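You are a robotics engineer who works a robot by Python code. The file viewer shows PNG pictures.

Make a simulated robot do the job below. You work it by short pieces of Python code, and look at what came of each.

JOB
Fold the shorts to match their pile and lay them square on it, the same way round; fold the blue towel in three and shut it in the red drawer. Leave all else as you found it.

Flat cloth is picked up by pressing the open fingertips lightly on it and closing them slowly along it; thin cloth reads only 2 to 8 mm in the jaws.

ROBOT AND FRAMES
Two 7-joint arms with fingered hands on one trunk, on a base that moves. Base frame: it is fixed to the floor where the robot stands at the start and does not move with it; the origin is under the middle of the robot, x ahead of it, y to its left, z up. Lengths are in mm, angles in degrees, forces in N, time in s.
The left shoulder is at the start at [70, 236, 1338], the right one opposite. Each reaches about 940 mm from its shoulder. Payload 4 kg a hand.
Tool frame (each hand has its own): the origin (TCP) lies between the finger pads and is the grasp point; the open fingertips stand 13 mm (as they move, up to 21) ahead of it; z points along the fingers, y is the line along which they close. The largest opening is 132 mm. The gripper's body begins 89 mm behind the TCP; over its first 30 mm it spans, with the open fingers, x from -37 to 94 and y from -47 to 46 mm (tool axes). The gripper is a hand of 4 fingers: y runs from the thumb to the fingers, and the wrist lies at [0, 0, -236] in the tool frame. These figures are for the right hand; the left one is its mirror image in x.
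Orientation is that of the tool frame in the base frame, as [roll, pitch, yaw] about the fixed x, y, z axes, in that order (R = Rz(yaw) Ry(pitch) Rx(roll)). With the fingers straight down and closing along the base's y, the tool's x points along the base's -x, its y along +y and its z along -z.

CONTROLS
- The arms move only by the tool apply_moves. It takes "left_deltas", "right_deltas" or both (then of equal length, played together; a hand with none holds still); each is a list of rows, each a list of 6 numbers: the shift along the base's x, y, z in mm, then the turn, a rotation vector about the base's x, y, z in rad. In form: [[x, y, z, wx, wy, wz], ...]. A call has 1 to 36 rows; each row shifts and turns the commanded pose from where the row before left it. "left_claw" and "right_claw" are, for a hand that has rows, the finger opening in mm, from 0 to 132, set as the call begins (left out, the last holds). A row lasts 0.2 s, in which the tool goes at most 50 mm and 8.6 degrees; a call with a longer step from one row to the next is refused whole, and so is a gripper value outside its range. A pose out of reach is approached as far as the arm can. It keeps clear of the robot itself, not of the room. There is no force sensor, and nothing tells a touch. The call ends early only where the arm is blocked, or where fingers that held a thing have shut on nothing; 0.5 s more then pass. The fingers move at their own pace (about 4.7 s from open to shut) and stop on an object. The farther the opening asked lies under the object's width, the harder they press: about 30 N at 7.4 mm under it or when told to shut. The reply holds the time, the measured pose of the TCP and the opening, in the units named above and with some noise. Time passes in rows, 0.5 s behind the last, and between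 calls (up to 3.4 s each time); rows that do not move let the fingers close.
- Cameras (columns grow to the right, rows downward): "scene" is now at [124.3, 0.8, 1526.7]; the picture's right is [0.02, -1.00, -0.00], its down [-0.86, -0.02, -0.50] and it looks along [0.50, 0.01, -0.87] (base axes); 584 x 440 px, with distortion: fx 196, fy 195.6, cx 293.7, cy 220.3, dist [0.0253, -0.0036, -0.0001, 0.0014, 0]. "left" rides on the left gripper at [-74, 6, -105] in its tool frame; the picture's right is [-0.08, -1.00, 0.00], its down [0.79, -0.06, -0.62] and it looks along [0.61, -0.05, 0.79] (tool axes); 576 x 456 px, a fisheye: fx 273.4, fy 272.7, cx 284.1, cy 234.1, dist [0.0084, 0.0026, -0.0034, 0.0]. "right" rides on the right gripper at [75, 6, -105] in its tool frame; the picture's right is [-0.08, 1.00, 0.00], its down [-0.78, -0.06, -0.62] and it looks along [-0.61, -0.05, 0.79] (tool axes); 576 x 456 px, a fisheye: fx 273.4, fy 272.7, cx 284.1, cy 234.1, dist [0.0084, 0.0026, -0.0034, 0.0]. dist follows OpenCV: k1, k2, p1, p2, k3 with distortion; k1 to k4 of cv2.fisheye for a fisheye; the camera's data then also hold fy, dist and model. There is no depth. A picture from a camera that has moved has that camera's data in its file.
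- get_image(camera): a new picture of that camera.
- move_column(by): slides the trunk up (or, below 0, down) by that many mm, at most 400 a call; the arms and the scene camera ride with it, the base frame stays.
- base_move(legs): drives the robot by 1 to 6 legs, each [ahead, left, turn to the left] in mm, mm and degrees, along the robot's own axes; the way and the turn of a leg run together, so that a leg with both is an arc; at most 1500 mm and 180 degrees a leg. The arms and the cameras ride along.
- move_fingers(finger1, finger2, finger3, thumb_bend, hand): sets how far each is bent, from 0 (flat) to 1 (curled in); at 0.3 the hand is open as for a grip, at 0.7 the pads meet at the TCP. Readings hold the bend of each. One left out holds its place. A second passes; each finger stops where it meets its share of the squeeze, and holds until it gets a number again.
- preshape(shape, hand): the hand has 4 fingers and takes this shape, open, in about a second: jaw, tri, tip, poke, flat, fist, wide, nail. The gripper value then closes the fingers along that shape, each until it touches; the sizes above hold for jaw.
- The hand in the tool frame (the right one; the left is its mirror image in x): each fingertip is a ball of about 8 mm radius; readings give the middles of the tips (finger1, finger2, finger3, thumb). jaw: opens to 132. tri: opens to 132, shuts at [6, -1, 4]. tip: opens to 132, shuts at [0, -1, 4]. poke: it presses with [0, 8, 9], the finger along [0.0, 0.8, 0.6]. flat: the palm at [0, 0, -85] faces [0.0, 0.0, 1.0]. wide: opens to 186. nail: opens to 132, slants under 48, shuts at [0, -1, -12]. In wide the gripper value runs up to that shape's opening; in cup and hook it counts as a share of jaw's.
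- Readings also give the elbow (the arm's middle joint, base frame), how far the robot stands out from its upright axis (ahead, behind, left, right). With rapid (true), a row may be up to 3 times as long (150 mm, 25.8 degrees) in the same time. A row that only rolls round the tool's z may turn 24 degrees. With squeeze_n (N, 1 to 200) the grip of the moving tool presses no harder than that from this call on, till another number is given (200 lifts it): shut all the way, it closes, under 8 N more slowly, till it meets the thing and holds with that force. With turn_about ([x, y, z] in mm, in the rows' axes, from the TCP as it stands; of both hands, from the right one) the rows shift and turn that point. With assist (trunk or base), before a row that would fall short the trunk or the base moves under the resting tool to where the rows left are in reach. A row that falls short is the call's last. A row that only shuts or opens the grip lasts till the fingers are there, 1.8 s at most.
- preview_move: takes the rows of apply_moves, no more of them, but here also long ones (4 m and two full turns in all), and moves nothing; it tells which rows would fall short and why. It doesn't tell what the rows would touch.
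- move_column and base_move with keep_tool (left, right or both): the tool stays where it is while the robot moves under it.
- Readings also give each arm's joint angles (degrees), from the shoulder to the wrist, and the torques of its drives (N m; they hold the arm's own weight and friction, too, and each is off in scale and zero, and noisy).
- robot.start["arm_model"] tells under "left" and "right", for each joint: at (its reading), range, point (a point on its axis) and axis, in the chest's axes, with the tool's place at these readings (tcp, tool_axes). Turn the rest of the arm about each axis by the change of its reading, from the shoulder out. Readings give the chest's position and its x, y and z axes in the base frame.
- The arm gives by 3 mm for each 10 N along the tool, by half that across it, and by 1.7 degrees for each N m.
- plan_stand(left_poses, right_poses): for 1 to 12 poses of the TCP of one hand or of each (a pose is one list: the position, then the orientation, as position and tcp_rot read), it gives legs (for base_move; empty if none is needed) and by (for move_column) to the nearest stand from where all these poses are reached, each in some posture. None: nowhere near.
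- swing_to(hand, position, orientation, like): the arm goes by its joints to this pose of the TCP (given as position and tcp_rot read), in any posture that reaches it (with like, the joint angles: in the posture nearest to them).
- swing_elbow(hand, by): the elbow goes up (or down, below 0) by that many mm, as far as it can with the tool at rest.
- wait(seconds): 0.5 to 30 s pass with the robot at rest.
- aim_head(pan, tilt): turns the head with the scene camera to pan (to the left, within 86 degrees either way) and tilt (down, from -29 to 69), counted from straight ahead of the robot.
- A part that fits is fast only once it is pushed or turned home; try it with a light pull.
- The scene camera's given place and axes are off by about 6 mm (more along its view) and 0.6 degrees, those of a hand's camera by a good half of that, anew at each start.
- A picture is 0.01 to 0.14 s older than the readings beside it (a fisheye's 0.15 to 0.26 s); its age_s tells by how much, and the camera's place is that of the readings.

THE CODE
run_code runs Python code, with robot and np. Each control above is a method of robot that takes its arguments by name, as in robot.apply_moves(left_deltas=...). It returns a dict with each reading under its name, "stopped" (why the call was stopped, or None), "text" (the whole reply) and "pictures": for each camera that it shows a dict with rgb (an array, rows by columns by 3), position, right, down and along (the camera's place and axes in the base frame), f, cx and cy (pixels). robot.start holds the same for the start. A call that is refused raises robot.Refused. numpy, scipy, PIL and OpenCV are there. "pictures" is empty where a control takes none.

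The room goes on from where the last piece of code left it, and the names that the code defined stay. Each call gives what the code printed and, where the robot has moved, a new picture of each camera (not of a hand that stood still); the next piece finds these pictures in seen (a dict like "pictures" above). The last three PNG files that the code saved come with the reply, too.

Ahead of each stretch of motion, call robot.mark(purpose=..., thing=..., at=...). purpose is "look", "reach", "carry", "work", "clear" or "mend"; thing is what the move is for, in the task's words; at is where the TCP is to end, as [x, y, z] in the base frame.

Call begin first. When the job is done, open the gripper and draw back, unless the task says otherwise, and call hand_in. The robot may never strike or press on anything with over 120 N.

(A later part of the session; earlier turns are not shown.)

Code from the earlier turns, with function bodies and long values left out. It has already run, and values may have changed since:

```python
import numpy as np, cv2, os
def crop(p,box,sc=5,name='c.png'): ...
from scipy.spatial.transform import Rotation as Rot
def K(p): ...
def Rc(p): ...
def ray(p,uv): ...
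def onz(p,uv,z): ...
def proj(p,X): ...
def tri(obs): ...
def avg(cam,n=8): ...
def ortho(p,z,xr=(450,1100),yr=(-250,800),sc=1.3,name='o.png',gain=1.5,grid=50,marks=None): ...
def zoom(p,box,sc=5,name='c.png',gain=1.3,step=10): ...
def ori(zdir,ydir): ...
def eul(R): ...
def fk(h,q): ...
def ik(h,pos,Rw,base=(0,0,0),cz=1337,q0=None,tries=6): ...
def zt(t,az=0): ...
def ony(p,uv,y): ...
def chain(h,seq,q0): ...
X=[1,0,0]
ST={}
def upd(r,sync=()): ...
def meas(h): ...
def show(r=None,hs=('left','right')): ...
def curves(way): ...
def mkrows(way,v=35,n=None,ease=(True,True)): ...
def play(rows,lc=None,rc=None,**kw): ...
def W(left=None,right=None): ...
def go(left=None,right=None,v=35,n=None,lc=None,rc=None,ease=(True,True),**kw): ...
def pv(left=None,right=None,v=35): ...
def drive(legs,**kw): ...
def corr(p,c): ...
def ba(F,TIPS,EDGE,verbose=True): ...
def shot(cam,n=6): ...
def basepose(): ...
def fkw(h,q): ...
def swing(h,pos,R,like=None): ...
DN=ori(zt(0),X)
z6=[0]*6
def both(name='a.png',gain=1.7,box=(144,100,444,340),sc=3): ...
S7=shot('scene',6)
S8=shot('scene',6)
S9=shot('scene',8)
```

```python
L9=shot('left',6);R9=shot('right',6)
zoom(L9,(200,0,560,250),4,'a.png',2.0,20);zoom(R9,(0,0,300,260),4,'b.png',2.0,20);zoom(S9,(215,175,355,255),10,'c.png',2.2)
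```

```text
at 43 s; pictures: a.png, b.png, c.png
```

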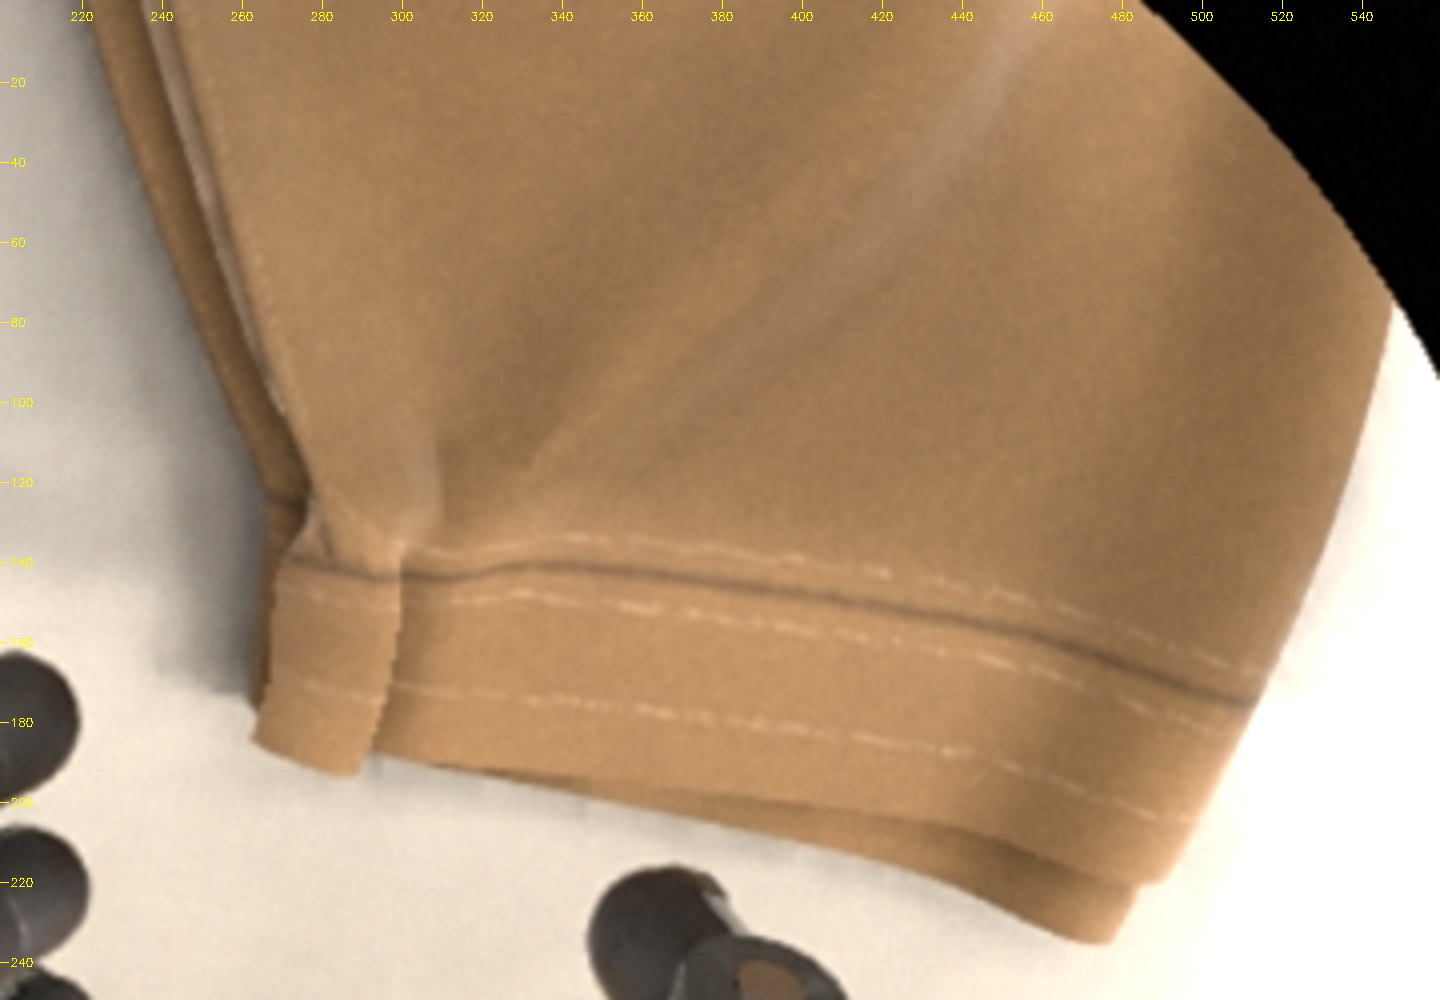

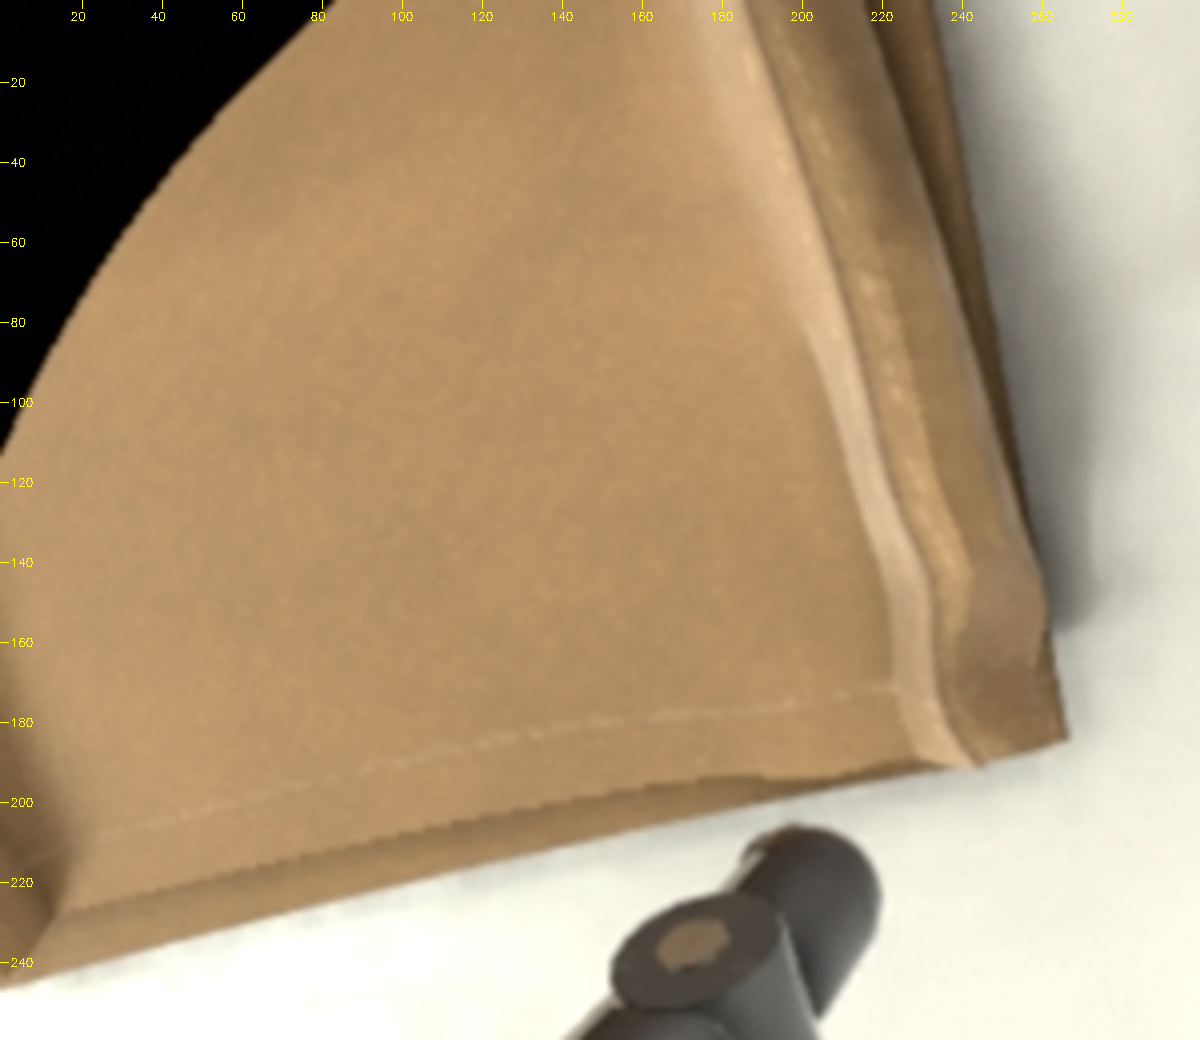

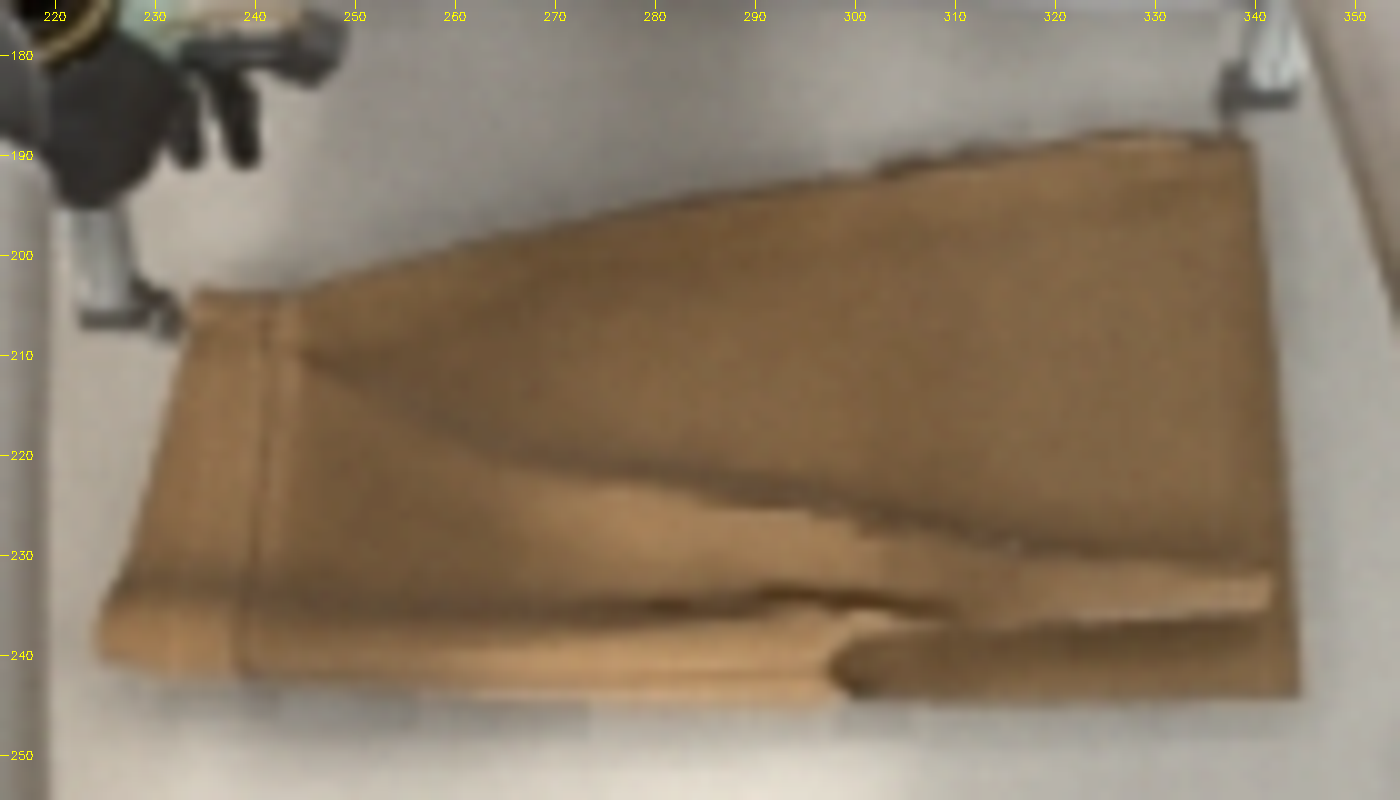

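```python
def Rz(a): return Rot.from_euler('z',a,degrees=True)
Y=[0,1,0]
def hp(yaw,tilt,lean=0):
    # y_tool heading yaw; tilt: fingers point toward that heading; lean: about y_tool (pointing to heading-90)
    return Rz(yaw)*Rot.from_euler('y',-tilt,degrees=True)*Rot.from_euler('x',-lean,degrees=True)*DN
print(hp(90,0,6).as_matrix().round(2).tolist())
ql=ST['left_joint angles'];qr=ST['right_joint angles']
for B in [(497,467,0),(497,490,15),(480,500,25)]:
  for cz in [1338,1290]:
    print(B,cz)
    chain('left',[([945,485,818],hp(90,0,6),B,cz),([945,485,920],hp(90,0,10),B,cz)],ql)
    chain('right',[([1158,485,818],hp(90,0,0),B,cz),([1158,485,920],hp(90,0,5),B,cz)],qr)
```

```text
[[-0.99, 0.0, 0.1], [0.0, 1.0, -0.0], [-0.1, -0.0, -0.99]]
(497, 467, 0) 1338
left [945, 485, 818] 0.0 [  11.    4.  -48.   98.   40. -101.   98.] [ 659.  705. 1001.]
left [945, 485, 920] 1.1 [   9.    1.  -36.  113.    0. -112.  126.] [649. 689. 999.]
right [1158, 485, 818] 0.0 [ 51. -17. -16.  25. -14. -78. -54.] [ 847.  340. 1157.]
right [1158, 485, 920] 0.0 [ 42. -15. -16.  57. -17. -97. -51.] [ 817.  332. 1114.]
(497, 467, 0) 1290
left [945, 485, 818] 0.0 [  13.    5.  -46.  105.   29. -108.  108.] [669. 712. 956.]
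left [945, 485, 920] 32.0 [   9.    1.  -35.  118.   -0. -112.  126.] [648. 690. 951.]
right [1158, 485, 818] 0.0 [ 48. -16. -14.  39. -20. -89. -49.] [ 837.  334. 1092.]
right [1158, 485, 920] 0.0 [  47.  -18.   -5.   56.  -44. -104.  -30.] [ 832.  344. 1091.]
(497, 490, 15) 1338
left [945, 485, 818] 0.0 [ 17. -11. -58.  81.  47. -97.  88.] [ 641.  677. 1023.]
left [945, 485, 920] 0.0 [  27.   -5.  -67.   96.   46. -112.   98.] [ 686.  722. 1040.]
right [1158, 485, 818] 0.0 [ 32.  -2.  -1.  61. -24. -94. -49.] [ 830.  351. 1063.]
right [1158, 485, 920] 0.0 [  31.   -6.    2.   79.  -25. -107.  -50.] [ 817.  367. 1059.]
(497, 490, 15) 1290
left [945, 485, 818] 0.0 [  20.   -9.  -59.   89.   36. -105.   99.] [654. 695. 977.]
left [945, 485, 920] 16.0 [  17.  -11.  -48.  103.   -0. -112.  124.] [645. 680. 976.]
right [1158, 485, 818] 0.0 [  32.   -4.    2.   68.  -22. -102.  -52.] [ 827.  362. 1016.]
right [1158, 485, 920] 4.7 [  33.   -2.   -7.   84.    0. -112.  -68.] [ 830.  355. 1017.]
(480, 500, 25) 1338
left [945, 485, 818] 0.0 [ 18. -20. -55.  70.  12. -92. 110.] [ 609.  663. 1041.]
left [945, 485, 920] 0.0 [  21.  -18.  -58.   86.   13. -104.  113.] [ 622.  679. 1045.]
right [1158, 485, 818] 0.0 [ 27.   3.  12.  70. -24. -97. -53.] [ 821.  374. 1043.]
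right [1158, 485, 920] 0.0 [  27.   -1.   14.   87.  -24. -110.  -55.] [ 814.  393. 1043.]
(480, 500, 25) 1290
left [945, 485, 818] 0.0 [ 20. -20. -57.  76.  19. -99. 106.] [618. 667. 998.]
left [945, 485, 920] 0.0 [  25.  -19.  -60.   89.   19. -111.  109.] [ 643.  681. 1010.]
right [1158, 485, 818] 0.0 [  27.    1.   13.   77.  -21. -105.  -57.] [821. 385. 997.]
right [1158, 485, 920] 17.3 [  27.    4.    4.   91.    0. -112.  -71.] [826. 372. 998.]
at 43 s; pictures: none, as the robot has not moved
```

```python
for xl,ln in [(953,0),(948,0),(953,4)]:
    pv(left=[([985,590,885],hp(55,4,0)),([xl,487,862],hp(89,0,ln)),([xl,487,818],hp(89,0,ln))],right=[([1178,410,885],hp(55,6,4)),([1160,482,862],hp(89,0,0)),([1160,482,818],hp(89,0,0))])
```

```text
18 rows: every row is in reach
left fingertips at the last pose, as now bent (base frame): [[976.0, 525.0, 813.0], [953.0, 525.0, 812.0], [930.0, 525.0, 813.0], [952.0, 447.0, 814.0]]
right fingertips at the last pose, as now bent (base frame): [[1137.0, 521.0, 813.0], [1160.0, 521.0, 813.0], [1183.0, 520.0, 812.0], [1159.0, 443.0, 815.0]]
18 rows: every row is in reach
left fingertips at the last pose, as now bent (base frame): [[971.0, 525.0, 813.0], [948.0, 525.0, 812.0], [925.0, 525.0, 813.0], [947.0, 447.0, 814.0]]
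right fingertips at the last pose, as now bent (base frame): [[1137.0, 521.0, 813.0], [1160.0, 521.0, 813.0], [1183.0, 520.0, 812.0], [1159.0, 443.0, 815.0]]
18 rows: every row is in reach
left fingertips at the last pose, as now bent (base frame): [[977.0, 525.0, 814.0], [954.0, 525.0, 812.0], [931.0, 525.0, 811.0], [952.0, 447.0, 814.0]]
right fingertips at the last pose, as now bent (base frame): [[1137.0, 521.0, 813.0], [1160.0, 521.0, 813.0], [1183.0, 520.0, 812.0], [1159.0, 443.0, 815.0]]
at 43 s; pictures: scene
```

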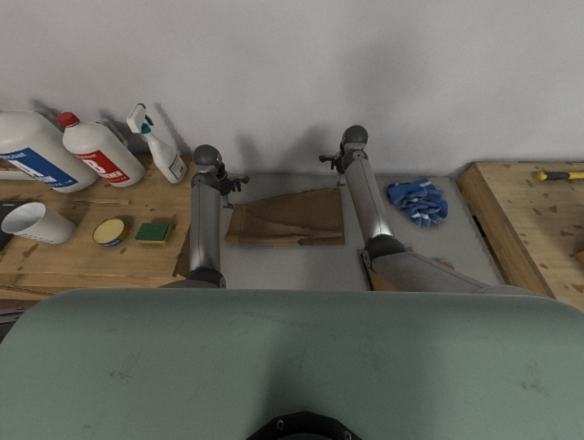

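```python
robot.mark(purpose='reach',thing='shorts',at=[949,487,815])
r=go(left=[([970,600,885],hp(52,4,0)),([943,487,860],hp(89,0,1))],right=[([1182,405,885],hp(52,6,4)),([1162,482,860],hp(89,0,0))],lc=66,rc=66,v=40);show()
L10=shot('left',4);R10=shot('right',4)
ortho(L10,812,(860,1200),(250,780),2,'a.png',2.0);ortho(R10,808,(900,1260),(250,780),2,'b.png',2.0)
```

```text
t 46.1 stopped None base [497.2, 466.9, 0.0] chest 1337.8
left [942.3 486.8 859.5] cmd [943. 487. 860.] z [0.01, -0.0, -1.0] y [0.02, 1.0, -0.0] open 65.2 q [12.0, 2.0, -41.0, 102.0, 26.0, -111.0, 105.0] tips [[-22.0, 41.0, 5.0], [0.0, 40.0, 6.0], [23.0, 41.0, 5.0], [0.0, -42.0, 4.0]]
right [1161.8  482.9  859.2] cmd [1162.  482.  860.] z [-0.0, -0.0, -1.0] y [0.02, 1.0, -0.0] open 65.0 q [50.0, -16.0, -14.0, 36.0, -22.0, -87.0, -46.0] tips [[24.0, 41.0, 5.0], [-0.0, 39.0, 6.0], [-22.0, 42.0, 6.0], [1.0, -42.0, 4.0]]
at 46 s; pictures: scene, right, left, a.png, b.png
```

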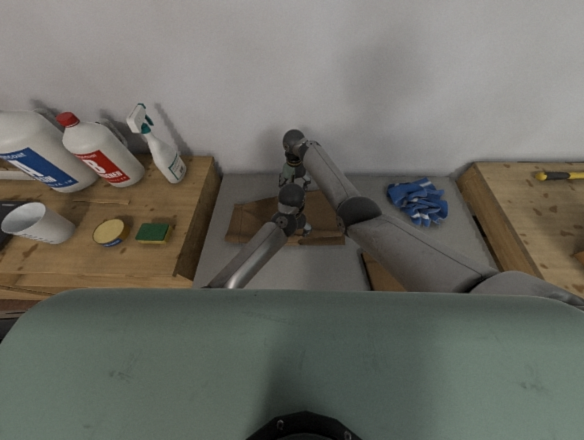

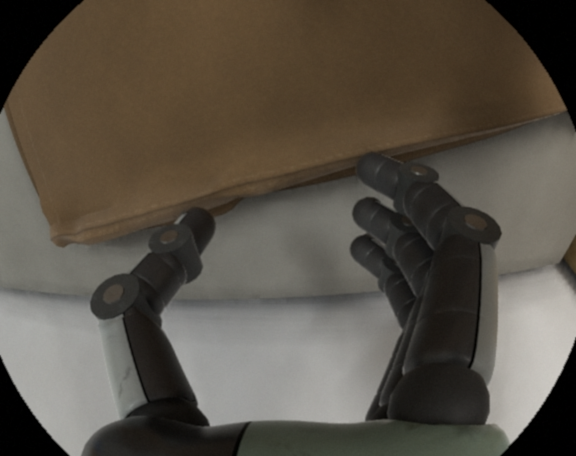

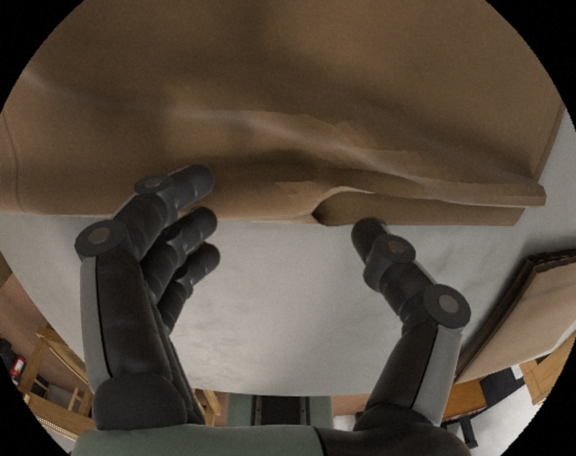

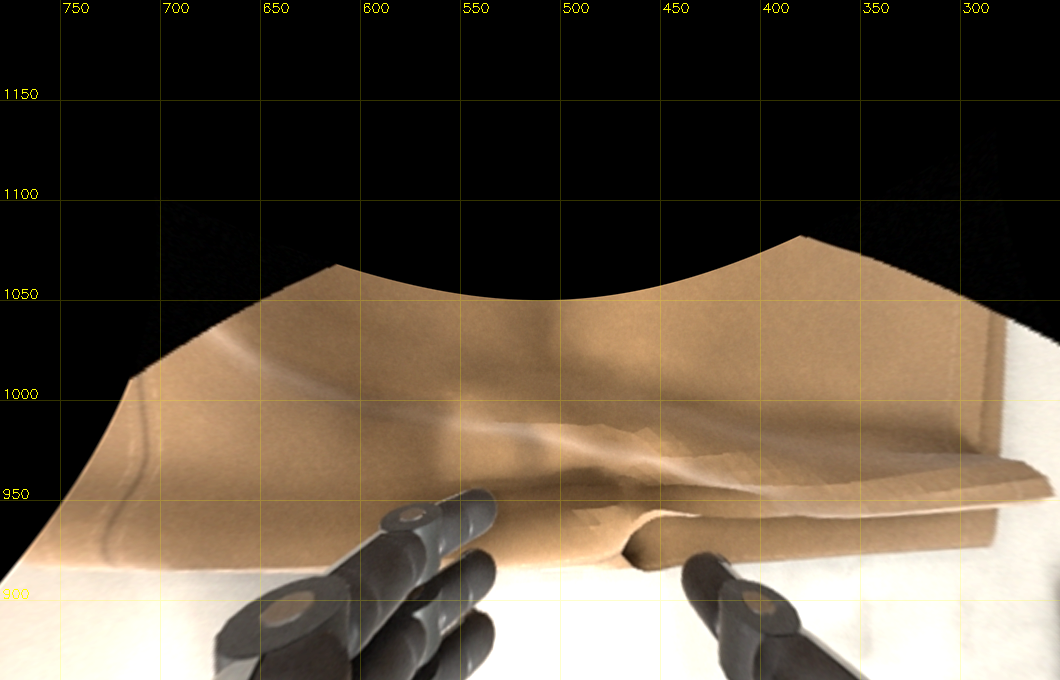

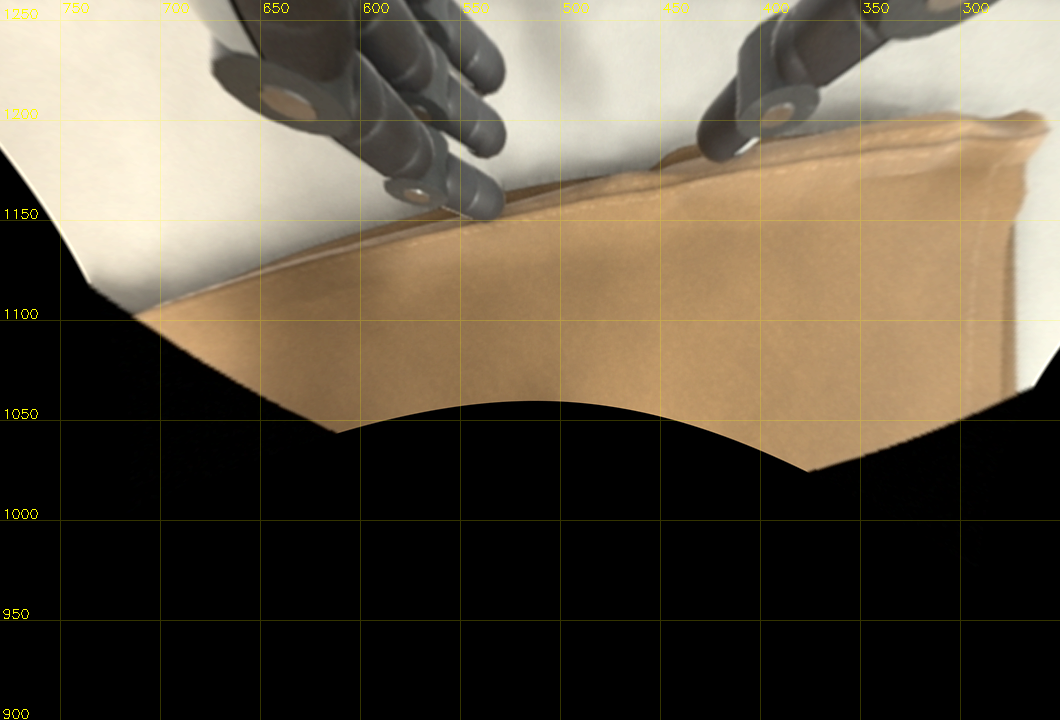

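```python
r=go(left=[([945,488,815],hp(89,0,0))],right=[([1151,483,812],hp(89,0,0))],v=14);show();both('a.png',2.0,(104,80,504,340),2)
```

```text
t 47.4 stopped None base [497.2, 466.9, 0.0] chest 1338.1
left [945.1 487.2 819.9] cmd [945. 488. 815.] z [0.0, 0.01, -1.0] y [0.02, 1.0, 0.01] open 65.4 q [11.0, 0.0, -40.0, 96.0, 26.0, -105.0, 103.0] tips [[-22.0, 41.0, 5.0], [-0.0, 41.0, 5.0], [23.0, 41.0, 5.0], [0.0, -42.0, 4.0]]
right [1152.5  483.7  816.5] cmd [1151.  483.  812.] z [0.0, 0.01, -1.0] y [0.02, 1.0, 0.01] open 65.3 q [50.0, -15.0, -17.0, 29.0, -20.0, -79.0, -47.0] tips [[23.0, 40.0, 5.0], [-0.0, 39.0, 6.0], [-22.0, 42.0, 6.0], [-1.0, -43.0, 3.0]]
at 47 s; pictures: scene, right, left, a.png
```

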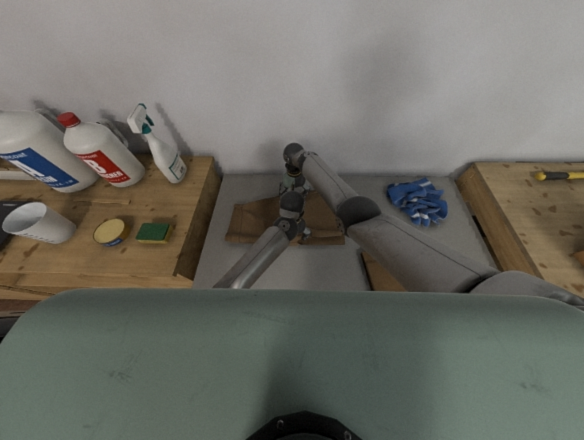

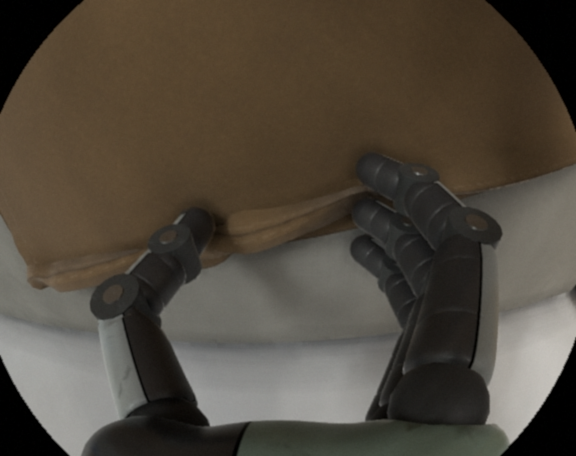

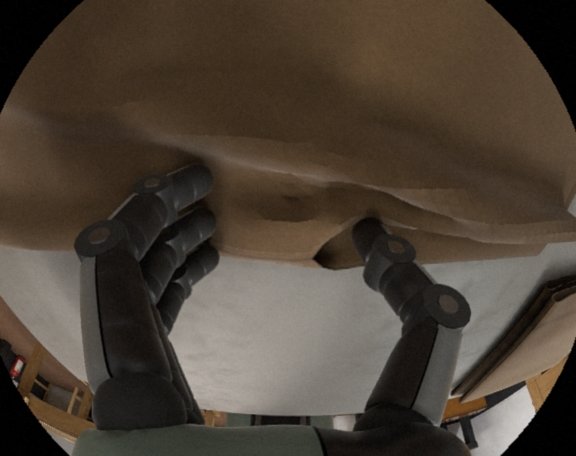

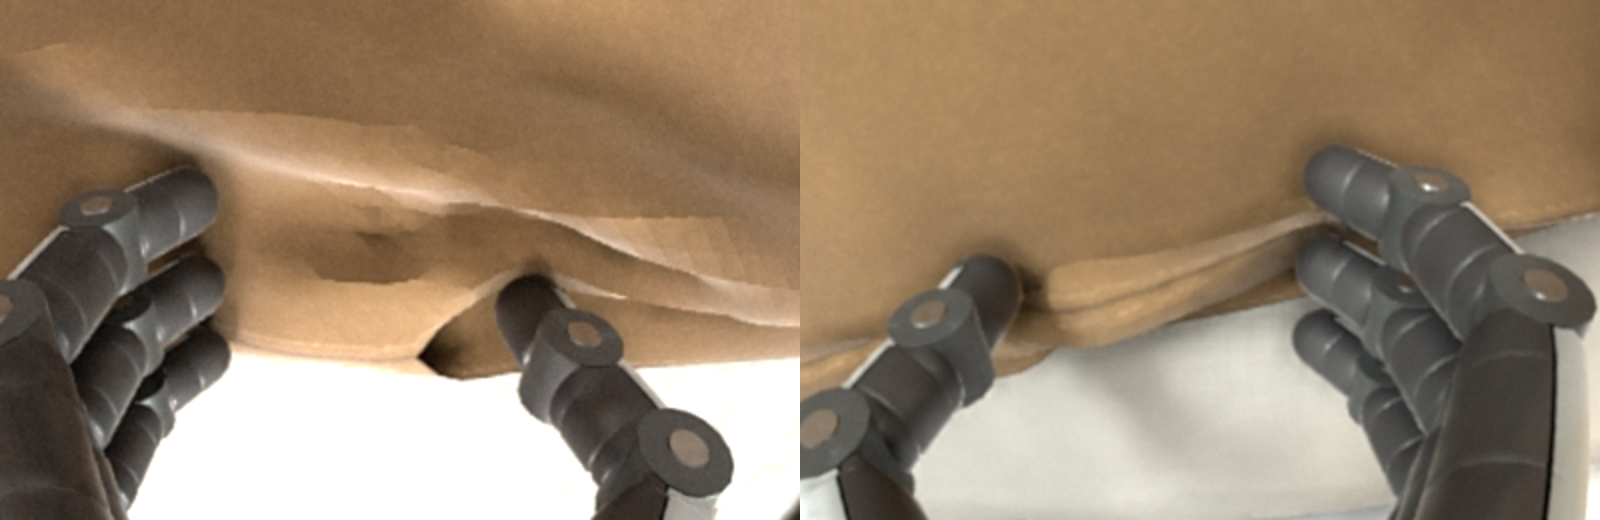

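```python
r=play({'left':[z6]*12,'right':[z6]*12},lc=2,rc=2,squeeze_n=25);show();both('a.png',2.0,(104,80,504,340),2)
```

```text
t 54.2 stopped None base [497.1, 466.9, 0.0] chest 1337.8
left [945.2 487.9 819.2] cmd [945. 488. 815.] z [0.01, 0.0, -1.0] y [0.02, 1.0, 0.0] open 4.3 q [10.0, 0.0, -39.0, 96.0, 26.0, -105.0, 102.0] tips [[-23.0, 9.0, 5.0], [-0.0, 18.0, 6.0], [23.0, 12.0, 4.0], [0.0, -4.0, 2.0]]
right [1151.8  483.7  816.1] cmd [1151.  483.  812.] z [0.0, -0.0, -1.0] y [0.02, 1.0, -0.0] open 9.2 q [50.0, -15.0, -17.0, 29.0, -20.0, -80.0, -47.0] tips [[23.0, -2.0, 2.0], [-0.0, 1.0, 5.0], [-23.0, -7.0, 2.0], [0.0, -22.0, 2.0]]
at 54 s; pictures: scene, right, left, a.png
```

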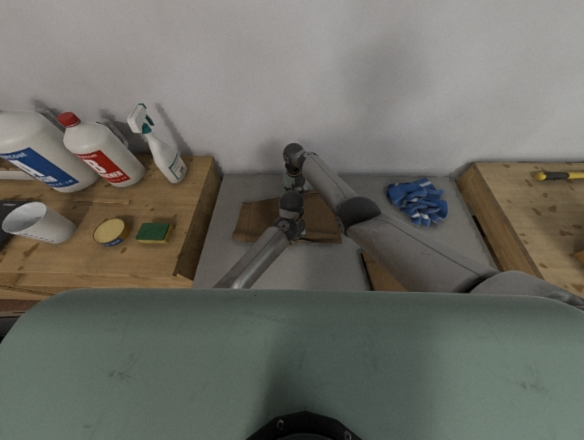

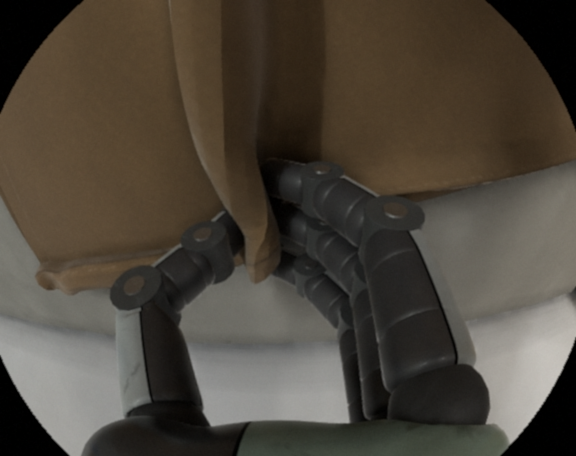

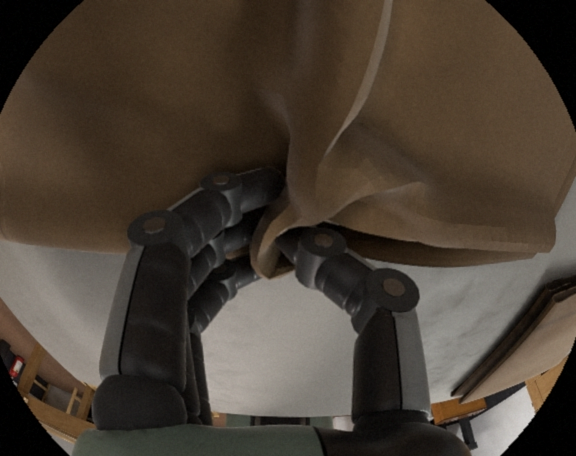

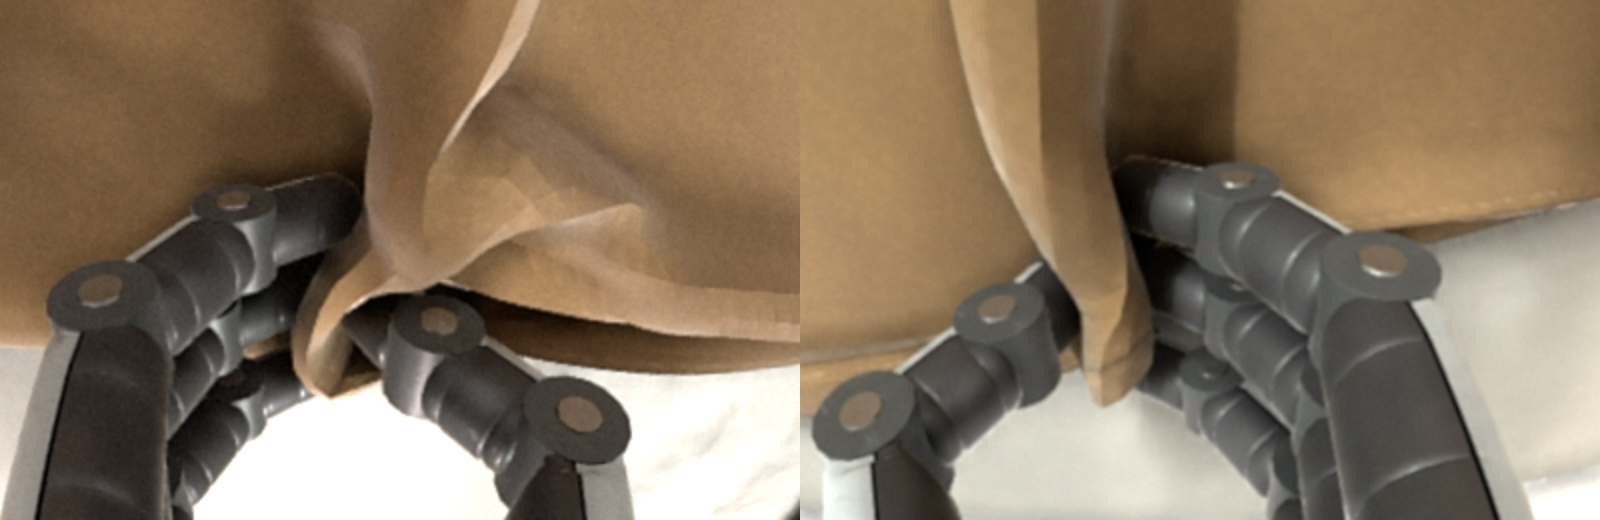

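```python
R11=shot('right',5);L11=shot('left',5);S11=shot('scene',8)
ortho(R11,803,(1060,1240),(240,760),3,'a.png',2.2);ortho(S11,806,(860,1260),(230,800),2,'b.png',2.0);ortho(L11,803,(880,1060),(240,760),3,'c.png',2.2)
```

```text
at 54 s; pictures: a.png, b.png, c.png
```

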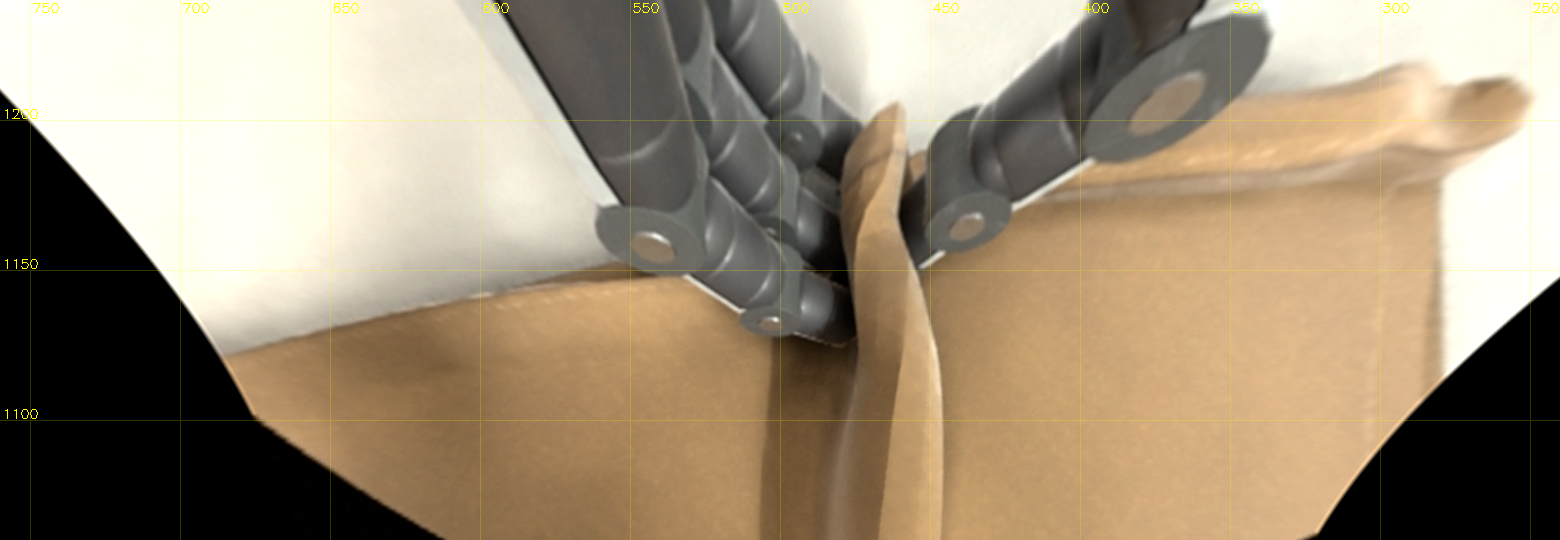

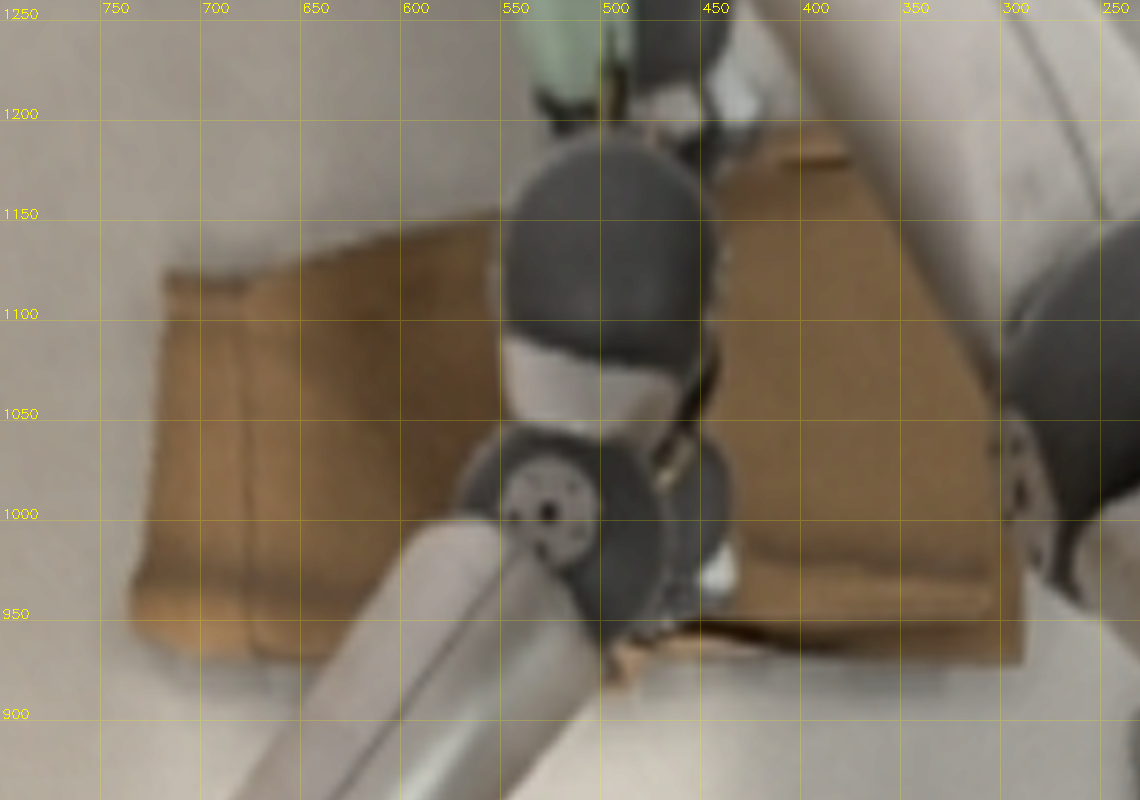

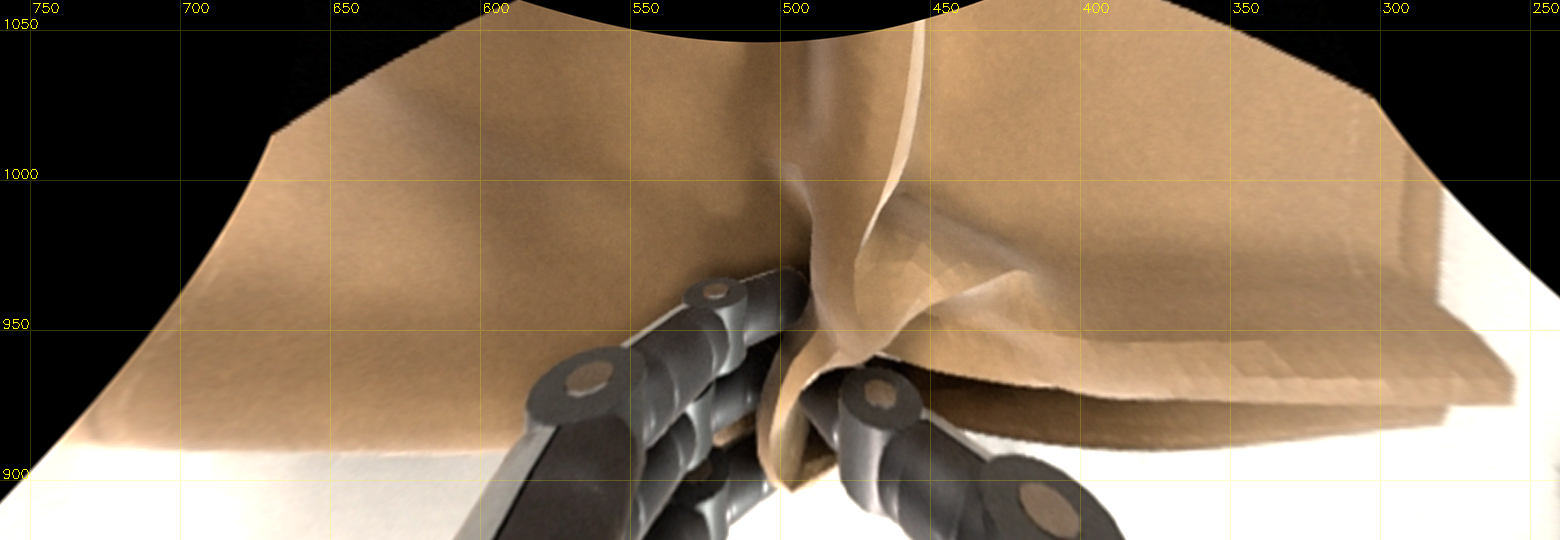

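```python
def column(by,**kw):
    return upd(robot.move_column(by=by,**kw),('left','right'))
robot.mark(purpose='work',thing='shorts',at=[945,488,935])
r=column(120);show()
S12=shot('scene',6);zoom(S12,(230,170,360,260),10,'a.png',2.2);both('b.png',2.0,(4,0,574,400),2)
```

```text
t 56.3 stopped None base [497.1, 466.9, 0.0] chest 1458.1
left [945.5 487.4 934. ] cmd [945.5 487.4 934. ] z [0.0, -0.0, -1.0] y [0.02, 1.0, -0.0] open 3.5 q [10.0, 0.0, -39.0, 96.0, 25.0, -104.0, 103.0] tips [[-23.0, 8.0, 4.0], [-0.0, 18.0, 6.0], [23.0, 11.0, 3.0], [-1.0, -3.0, 2.0]]
right [1151.3  484.2  930.4] cmd [1151.3  484.2  930.4] z [0.0, 0.0, -1.0] y [0.02, 1.0, 0.0] open 7.6 q [49.0, -16.0, -17.0, 29.0, -18.0, -79.0, -48.0] tips [[23.0, -2.0, 2.0], [0.0, 3.0, 5.0], [-23.0, -7.0, 2.0], [0.0, -20.0, 2.0]]
at 56 s; pictures: scene, right, left, a.png
```

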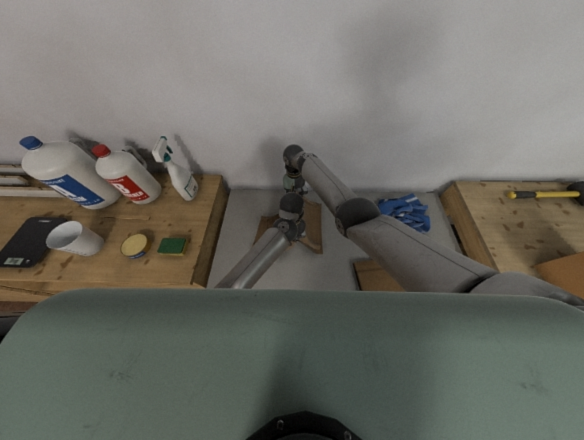

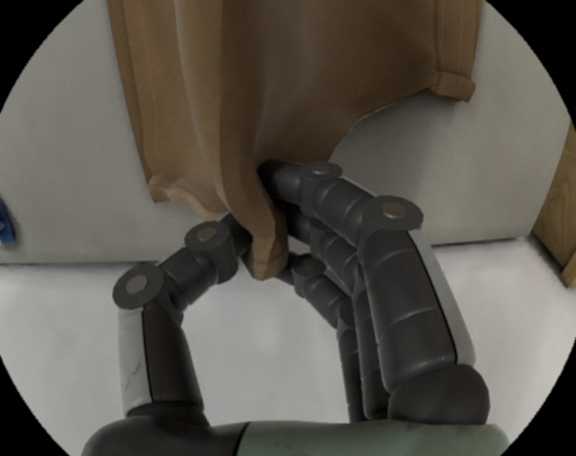

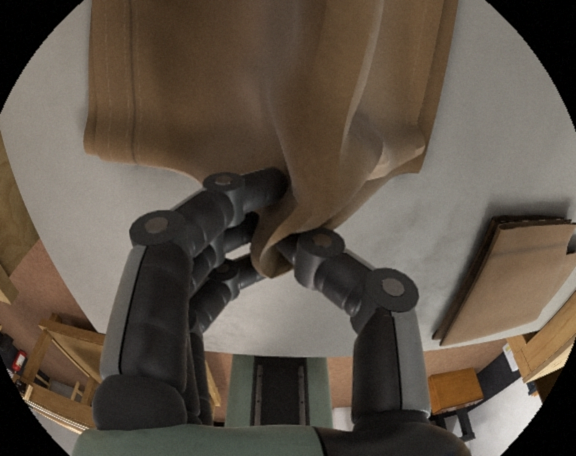

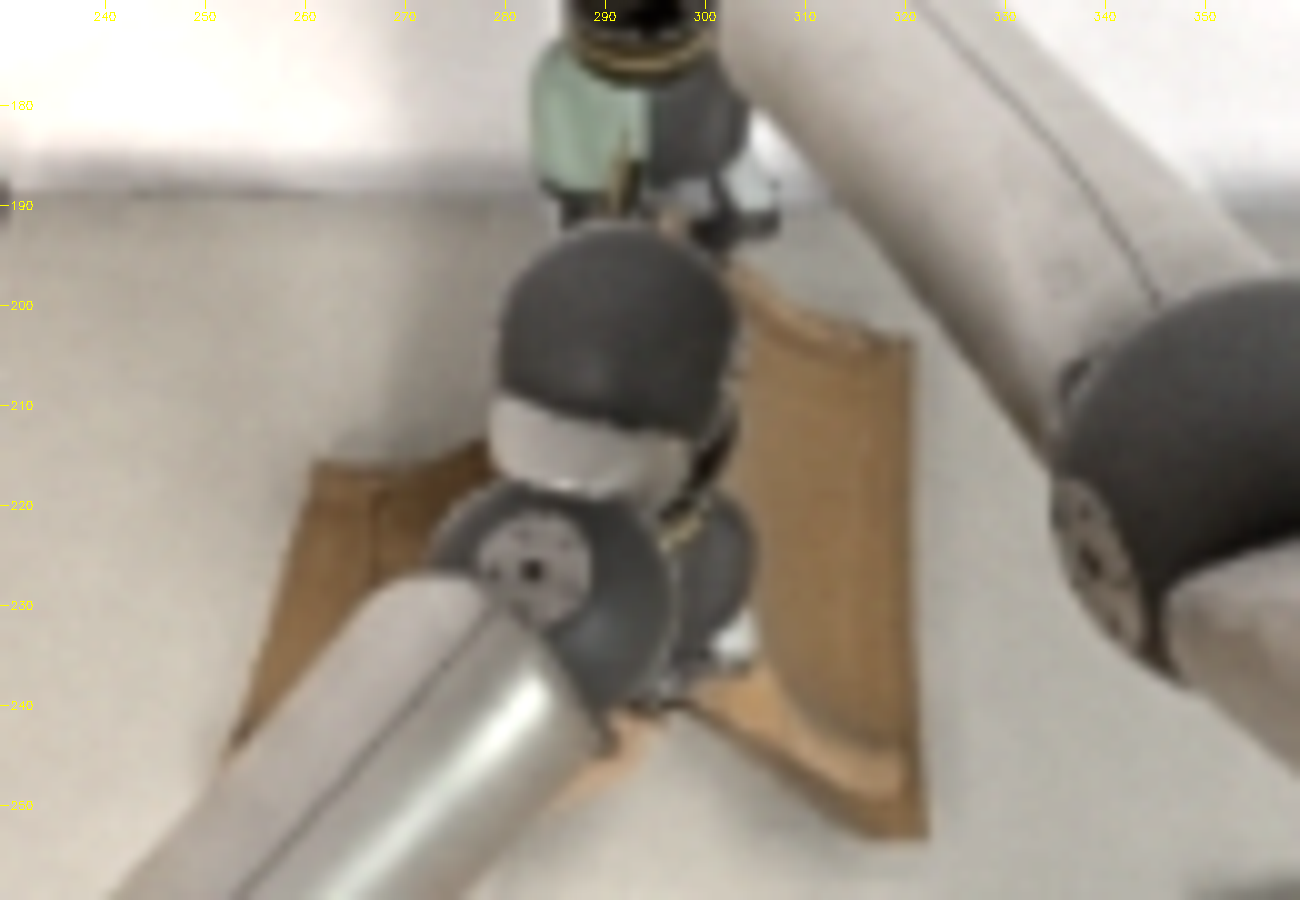

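```python
def pair(mid,yaw,tilt,d=206,dz=3.5):
    u=Rz(yaw).apply([0,1,0]); R=hp(yaw,tilt)
    return (np.array(mid)+u*d/2+[0,0,dz/2],R),(np.array(mid)-u*d/2-[0,0,dz/2],R)
def pairs(lst,**k):
    a=[pair(*x,**k) for x in lst]; return [p[0] for p in a],[p[1] for p in a]
print(pair([1048.5,486,932],89,0)[0][0],pair([1048.5,486,932],89,0)[1][0])
seq=[([1050,484,985],86,0),([1055,478,1035],70,8),([1065,470,1080],45,20),([1085,462,1108],22,30),([1105,455,1118],7,35)]
Lw,Rw=pairs(seq);B=basepose()
chain('left',[(p.round(),R,B,1458) for p,R in Lw],ST['left_joint angles']);chain('right',[(p.round(),R,B,1458) for p,R in Rw],ST['right_joint angles'])
pv(Lw,Rw,v=25)
```

```text
[945.5 487.8 933.8] [1151.5  484.2  930.2]
left [947. 491. 987.] 0.0 [  11.   -0.  -37.  102.   18. -112.  106.] [ 663.  682. 1123.]
left [ 958.  513. 1037.] 37.0 [  11.    2.  -34.  106.   -0. -112.  104.] [ 664.  695. 1123.]
left [ 992.  543. 1082.] 37.2 [  19.   10.  -41.  112.   -0. -112.   84.] [ 702.  745. 1139.]
left [1046.  557. 1110.] 0.0 [  23.   11.  -39.  114.   -8. -110.   67.] [ 725.  753. 1150.]
left [1092.  557. 1120.] 0.0 [ 21.  10. -31. 112. -14. -98.  52.] [ 719.  749. 1147.]
right [1153.  477.  983.] 0.0 [ 46. -15. -14.  43. -20. -90. -46.] [ 830.  329. 1248.]
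right [1152.  443. 1033.] 0.0 [  37.  -15.   -4.   64.  -17. -100.  -42.] [ 799.  324. 1212.]
right [1138.  397. 1078.] 0.0 [  26.  -16.    1.   89.   -9. -101.  -32.] [ 745.  326. 1172.]
right [1124.  367. 1106.] 0.0 [ 17. -10.  -6. 105.  -0. -94. -15.] [ 698.  294. 1141.]
right [1118.  353. 1116.] 0.0 [ 16.   3. -20. 111.   9. -90.   5.] [ 692.  224. 1132.]
24 rows: left hand would fall short: row 5, 6, 7, 8, 9, 10, 11, 13 (row 5: joint 6 at its end (1 is at the shoulder); short by 14.0 mm and 4.0 degrees; another posture of the arm reaches the last pose; with assist the robot looks for a place from which the rows are in reach)
left fingertips at the last pose, as now bent (base frame): [[1103.0, 536.0, 1122.0], [1109.0, 560.0, 1127.0], [1099.0, 582.0, 1124.0], [1090.0, 557.0, 1117.0]]
right fingertips at the last pose, as now bent (base frame): [[1114.0, 375.0, 1114.0], [1123.0, 353.0, 1114.0], [1115.0, 329.0, 1112.0], [1102.0, 350.0, 1104.0]]
at 56 s; pictures: scene
```

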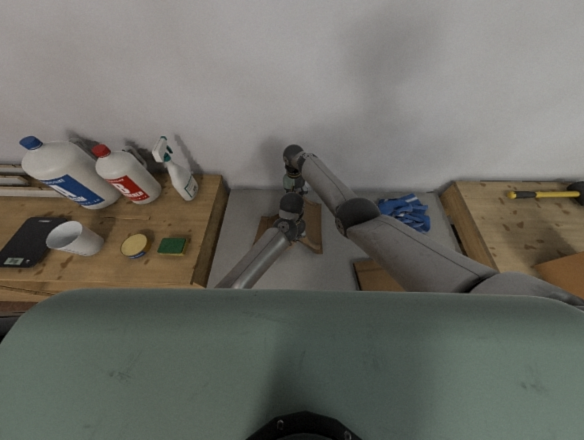

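```python
seq=[([1052,484,985],82,0),([1062,480,1025],62,3),([1075,474,1065],40,16),([1090,464,1102],20,28),([1105,455,1118],7,35)]
Lw,Rw=pairs(seq)
Lw=[(p,hp(sq[1],sq[2],ln)) for (p,R),sq,ln in zip(Lw,seq,[4,8,7,2,0])]
chain('left',[(p.round(),R,B,1458) for p,R in Lw],ST['left_joint angles'])
pv(Lw,Rw,v=25)
```

```text
left [950. 498. 987.] 0.0 [  11.    3.  -39.  105.   22. -109.  100.] [ 659.  701. 1121.]
left [ 971.  528. 1027.] 0.0 [  10.    4.  -33.  111.   15. -111.   81.] [ 658.  710. 1121.]
left [1009.  553. 1067.] 0.0 [  16.    8.  -34.  113.    6. -111.   67.] [ 688.  733. 1132.]
left [1055.  561. 1104.] 0.0 [  21.   11.  -36.  113.   -2. -106.   57.] [ 717.  751. 1146.]
left [1092.  557. 1120.] 0.0 [ 22.  12. -34. 112.  -7. -98.  48.] [ 722.  757. 1149.]
23 rows: every row is in reach
left fingertips at the last pose, as now bent (base frame): [[1103.0, 536.0, 1122.0], [1109.0, 560.0, 1127.0], [1099.0, 582.0, 1125.0], [1090.0, 558.0, 1117.0]]
right fingertips at the last pose, as now bent (base frame): [[1114.0, 374.0, 1114.0], [1123.0, 352.0, 1115.0], [1115.0, 328.0, 1112.0], [1102.0, 350.0, 1105.0]]
at 56 s; pictures: scene
```

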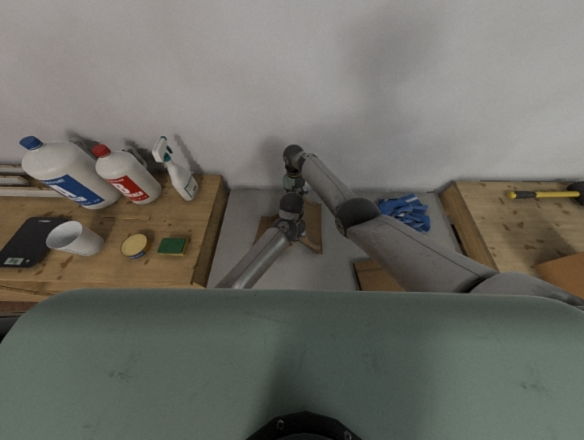

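```python
robot.mark(purpose='carry',thing='shorts',at=[1092,557,1120])
r=go(Lw,Rw,v=25);show()
S13=shot('scene',6);zoom(S13,(220,130,380,250),8,'a.png',2.0)
```

```text
t 62.0 stopped None base [497.1, 466.9, 0.0] chest 1457.6
left [1091.9  557.3 1120.5] cmd [1092.4  557.2 1119.8] z [0.57, 0.07, -0.82] y [0.81, 0.11, 0.57] open 2.2 q [22.0, 12.0, -34.0, 113.0, -5.0, -98.0, 47.0] tips [[-23.0, 6.0, 5.0], [0.0, 19.0, 6.0], [23.0, 8.0, 3.0], [0.0, -0.0, 1.0]]
right [1117.   352.1 1118.3] cmd [1117.6  352.8 1116.2] z [0.57, 0.07, -0.82] y [0.81, 0.1, 0.57] open 6.5 q [17.0, 4.0, -23.0, 111.0, 18.0, -91.0, -1.0] tips [[23.0, -4.0, 3.0], [0.0, 4.0, 7.0], [-23.0, -8.0, 2.0], [-0.0, -18.0, 1.0]]
at 63 s; pictures: scene, right, left, a.png
```

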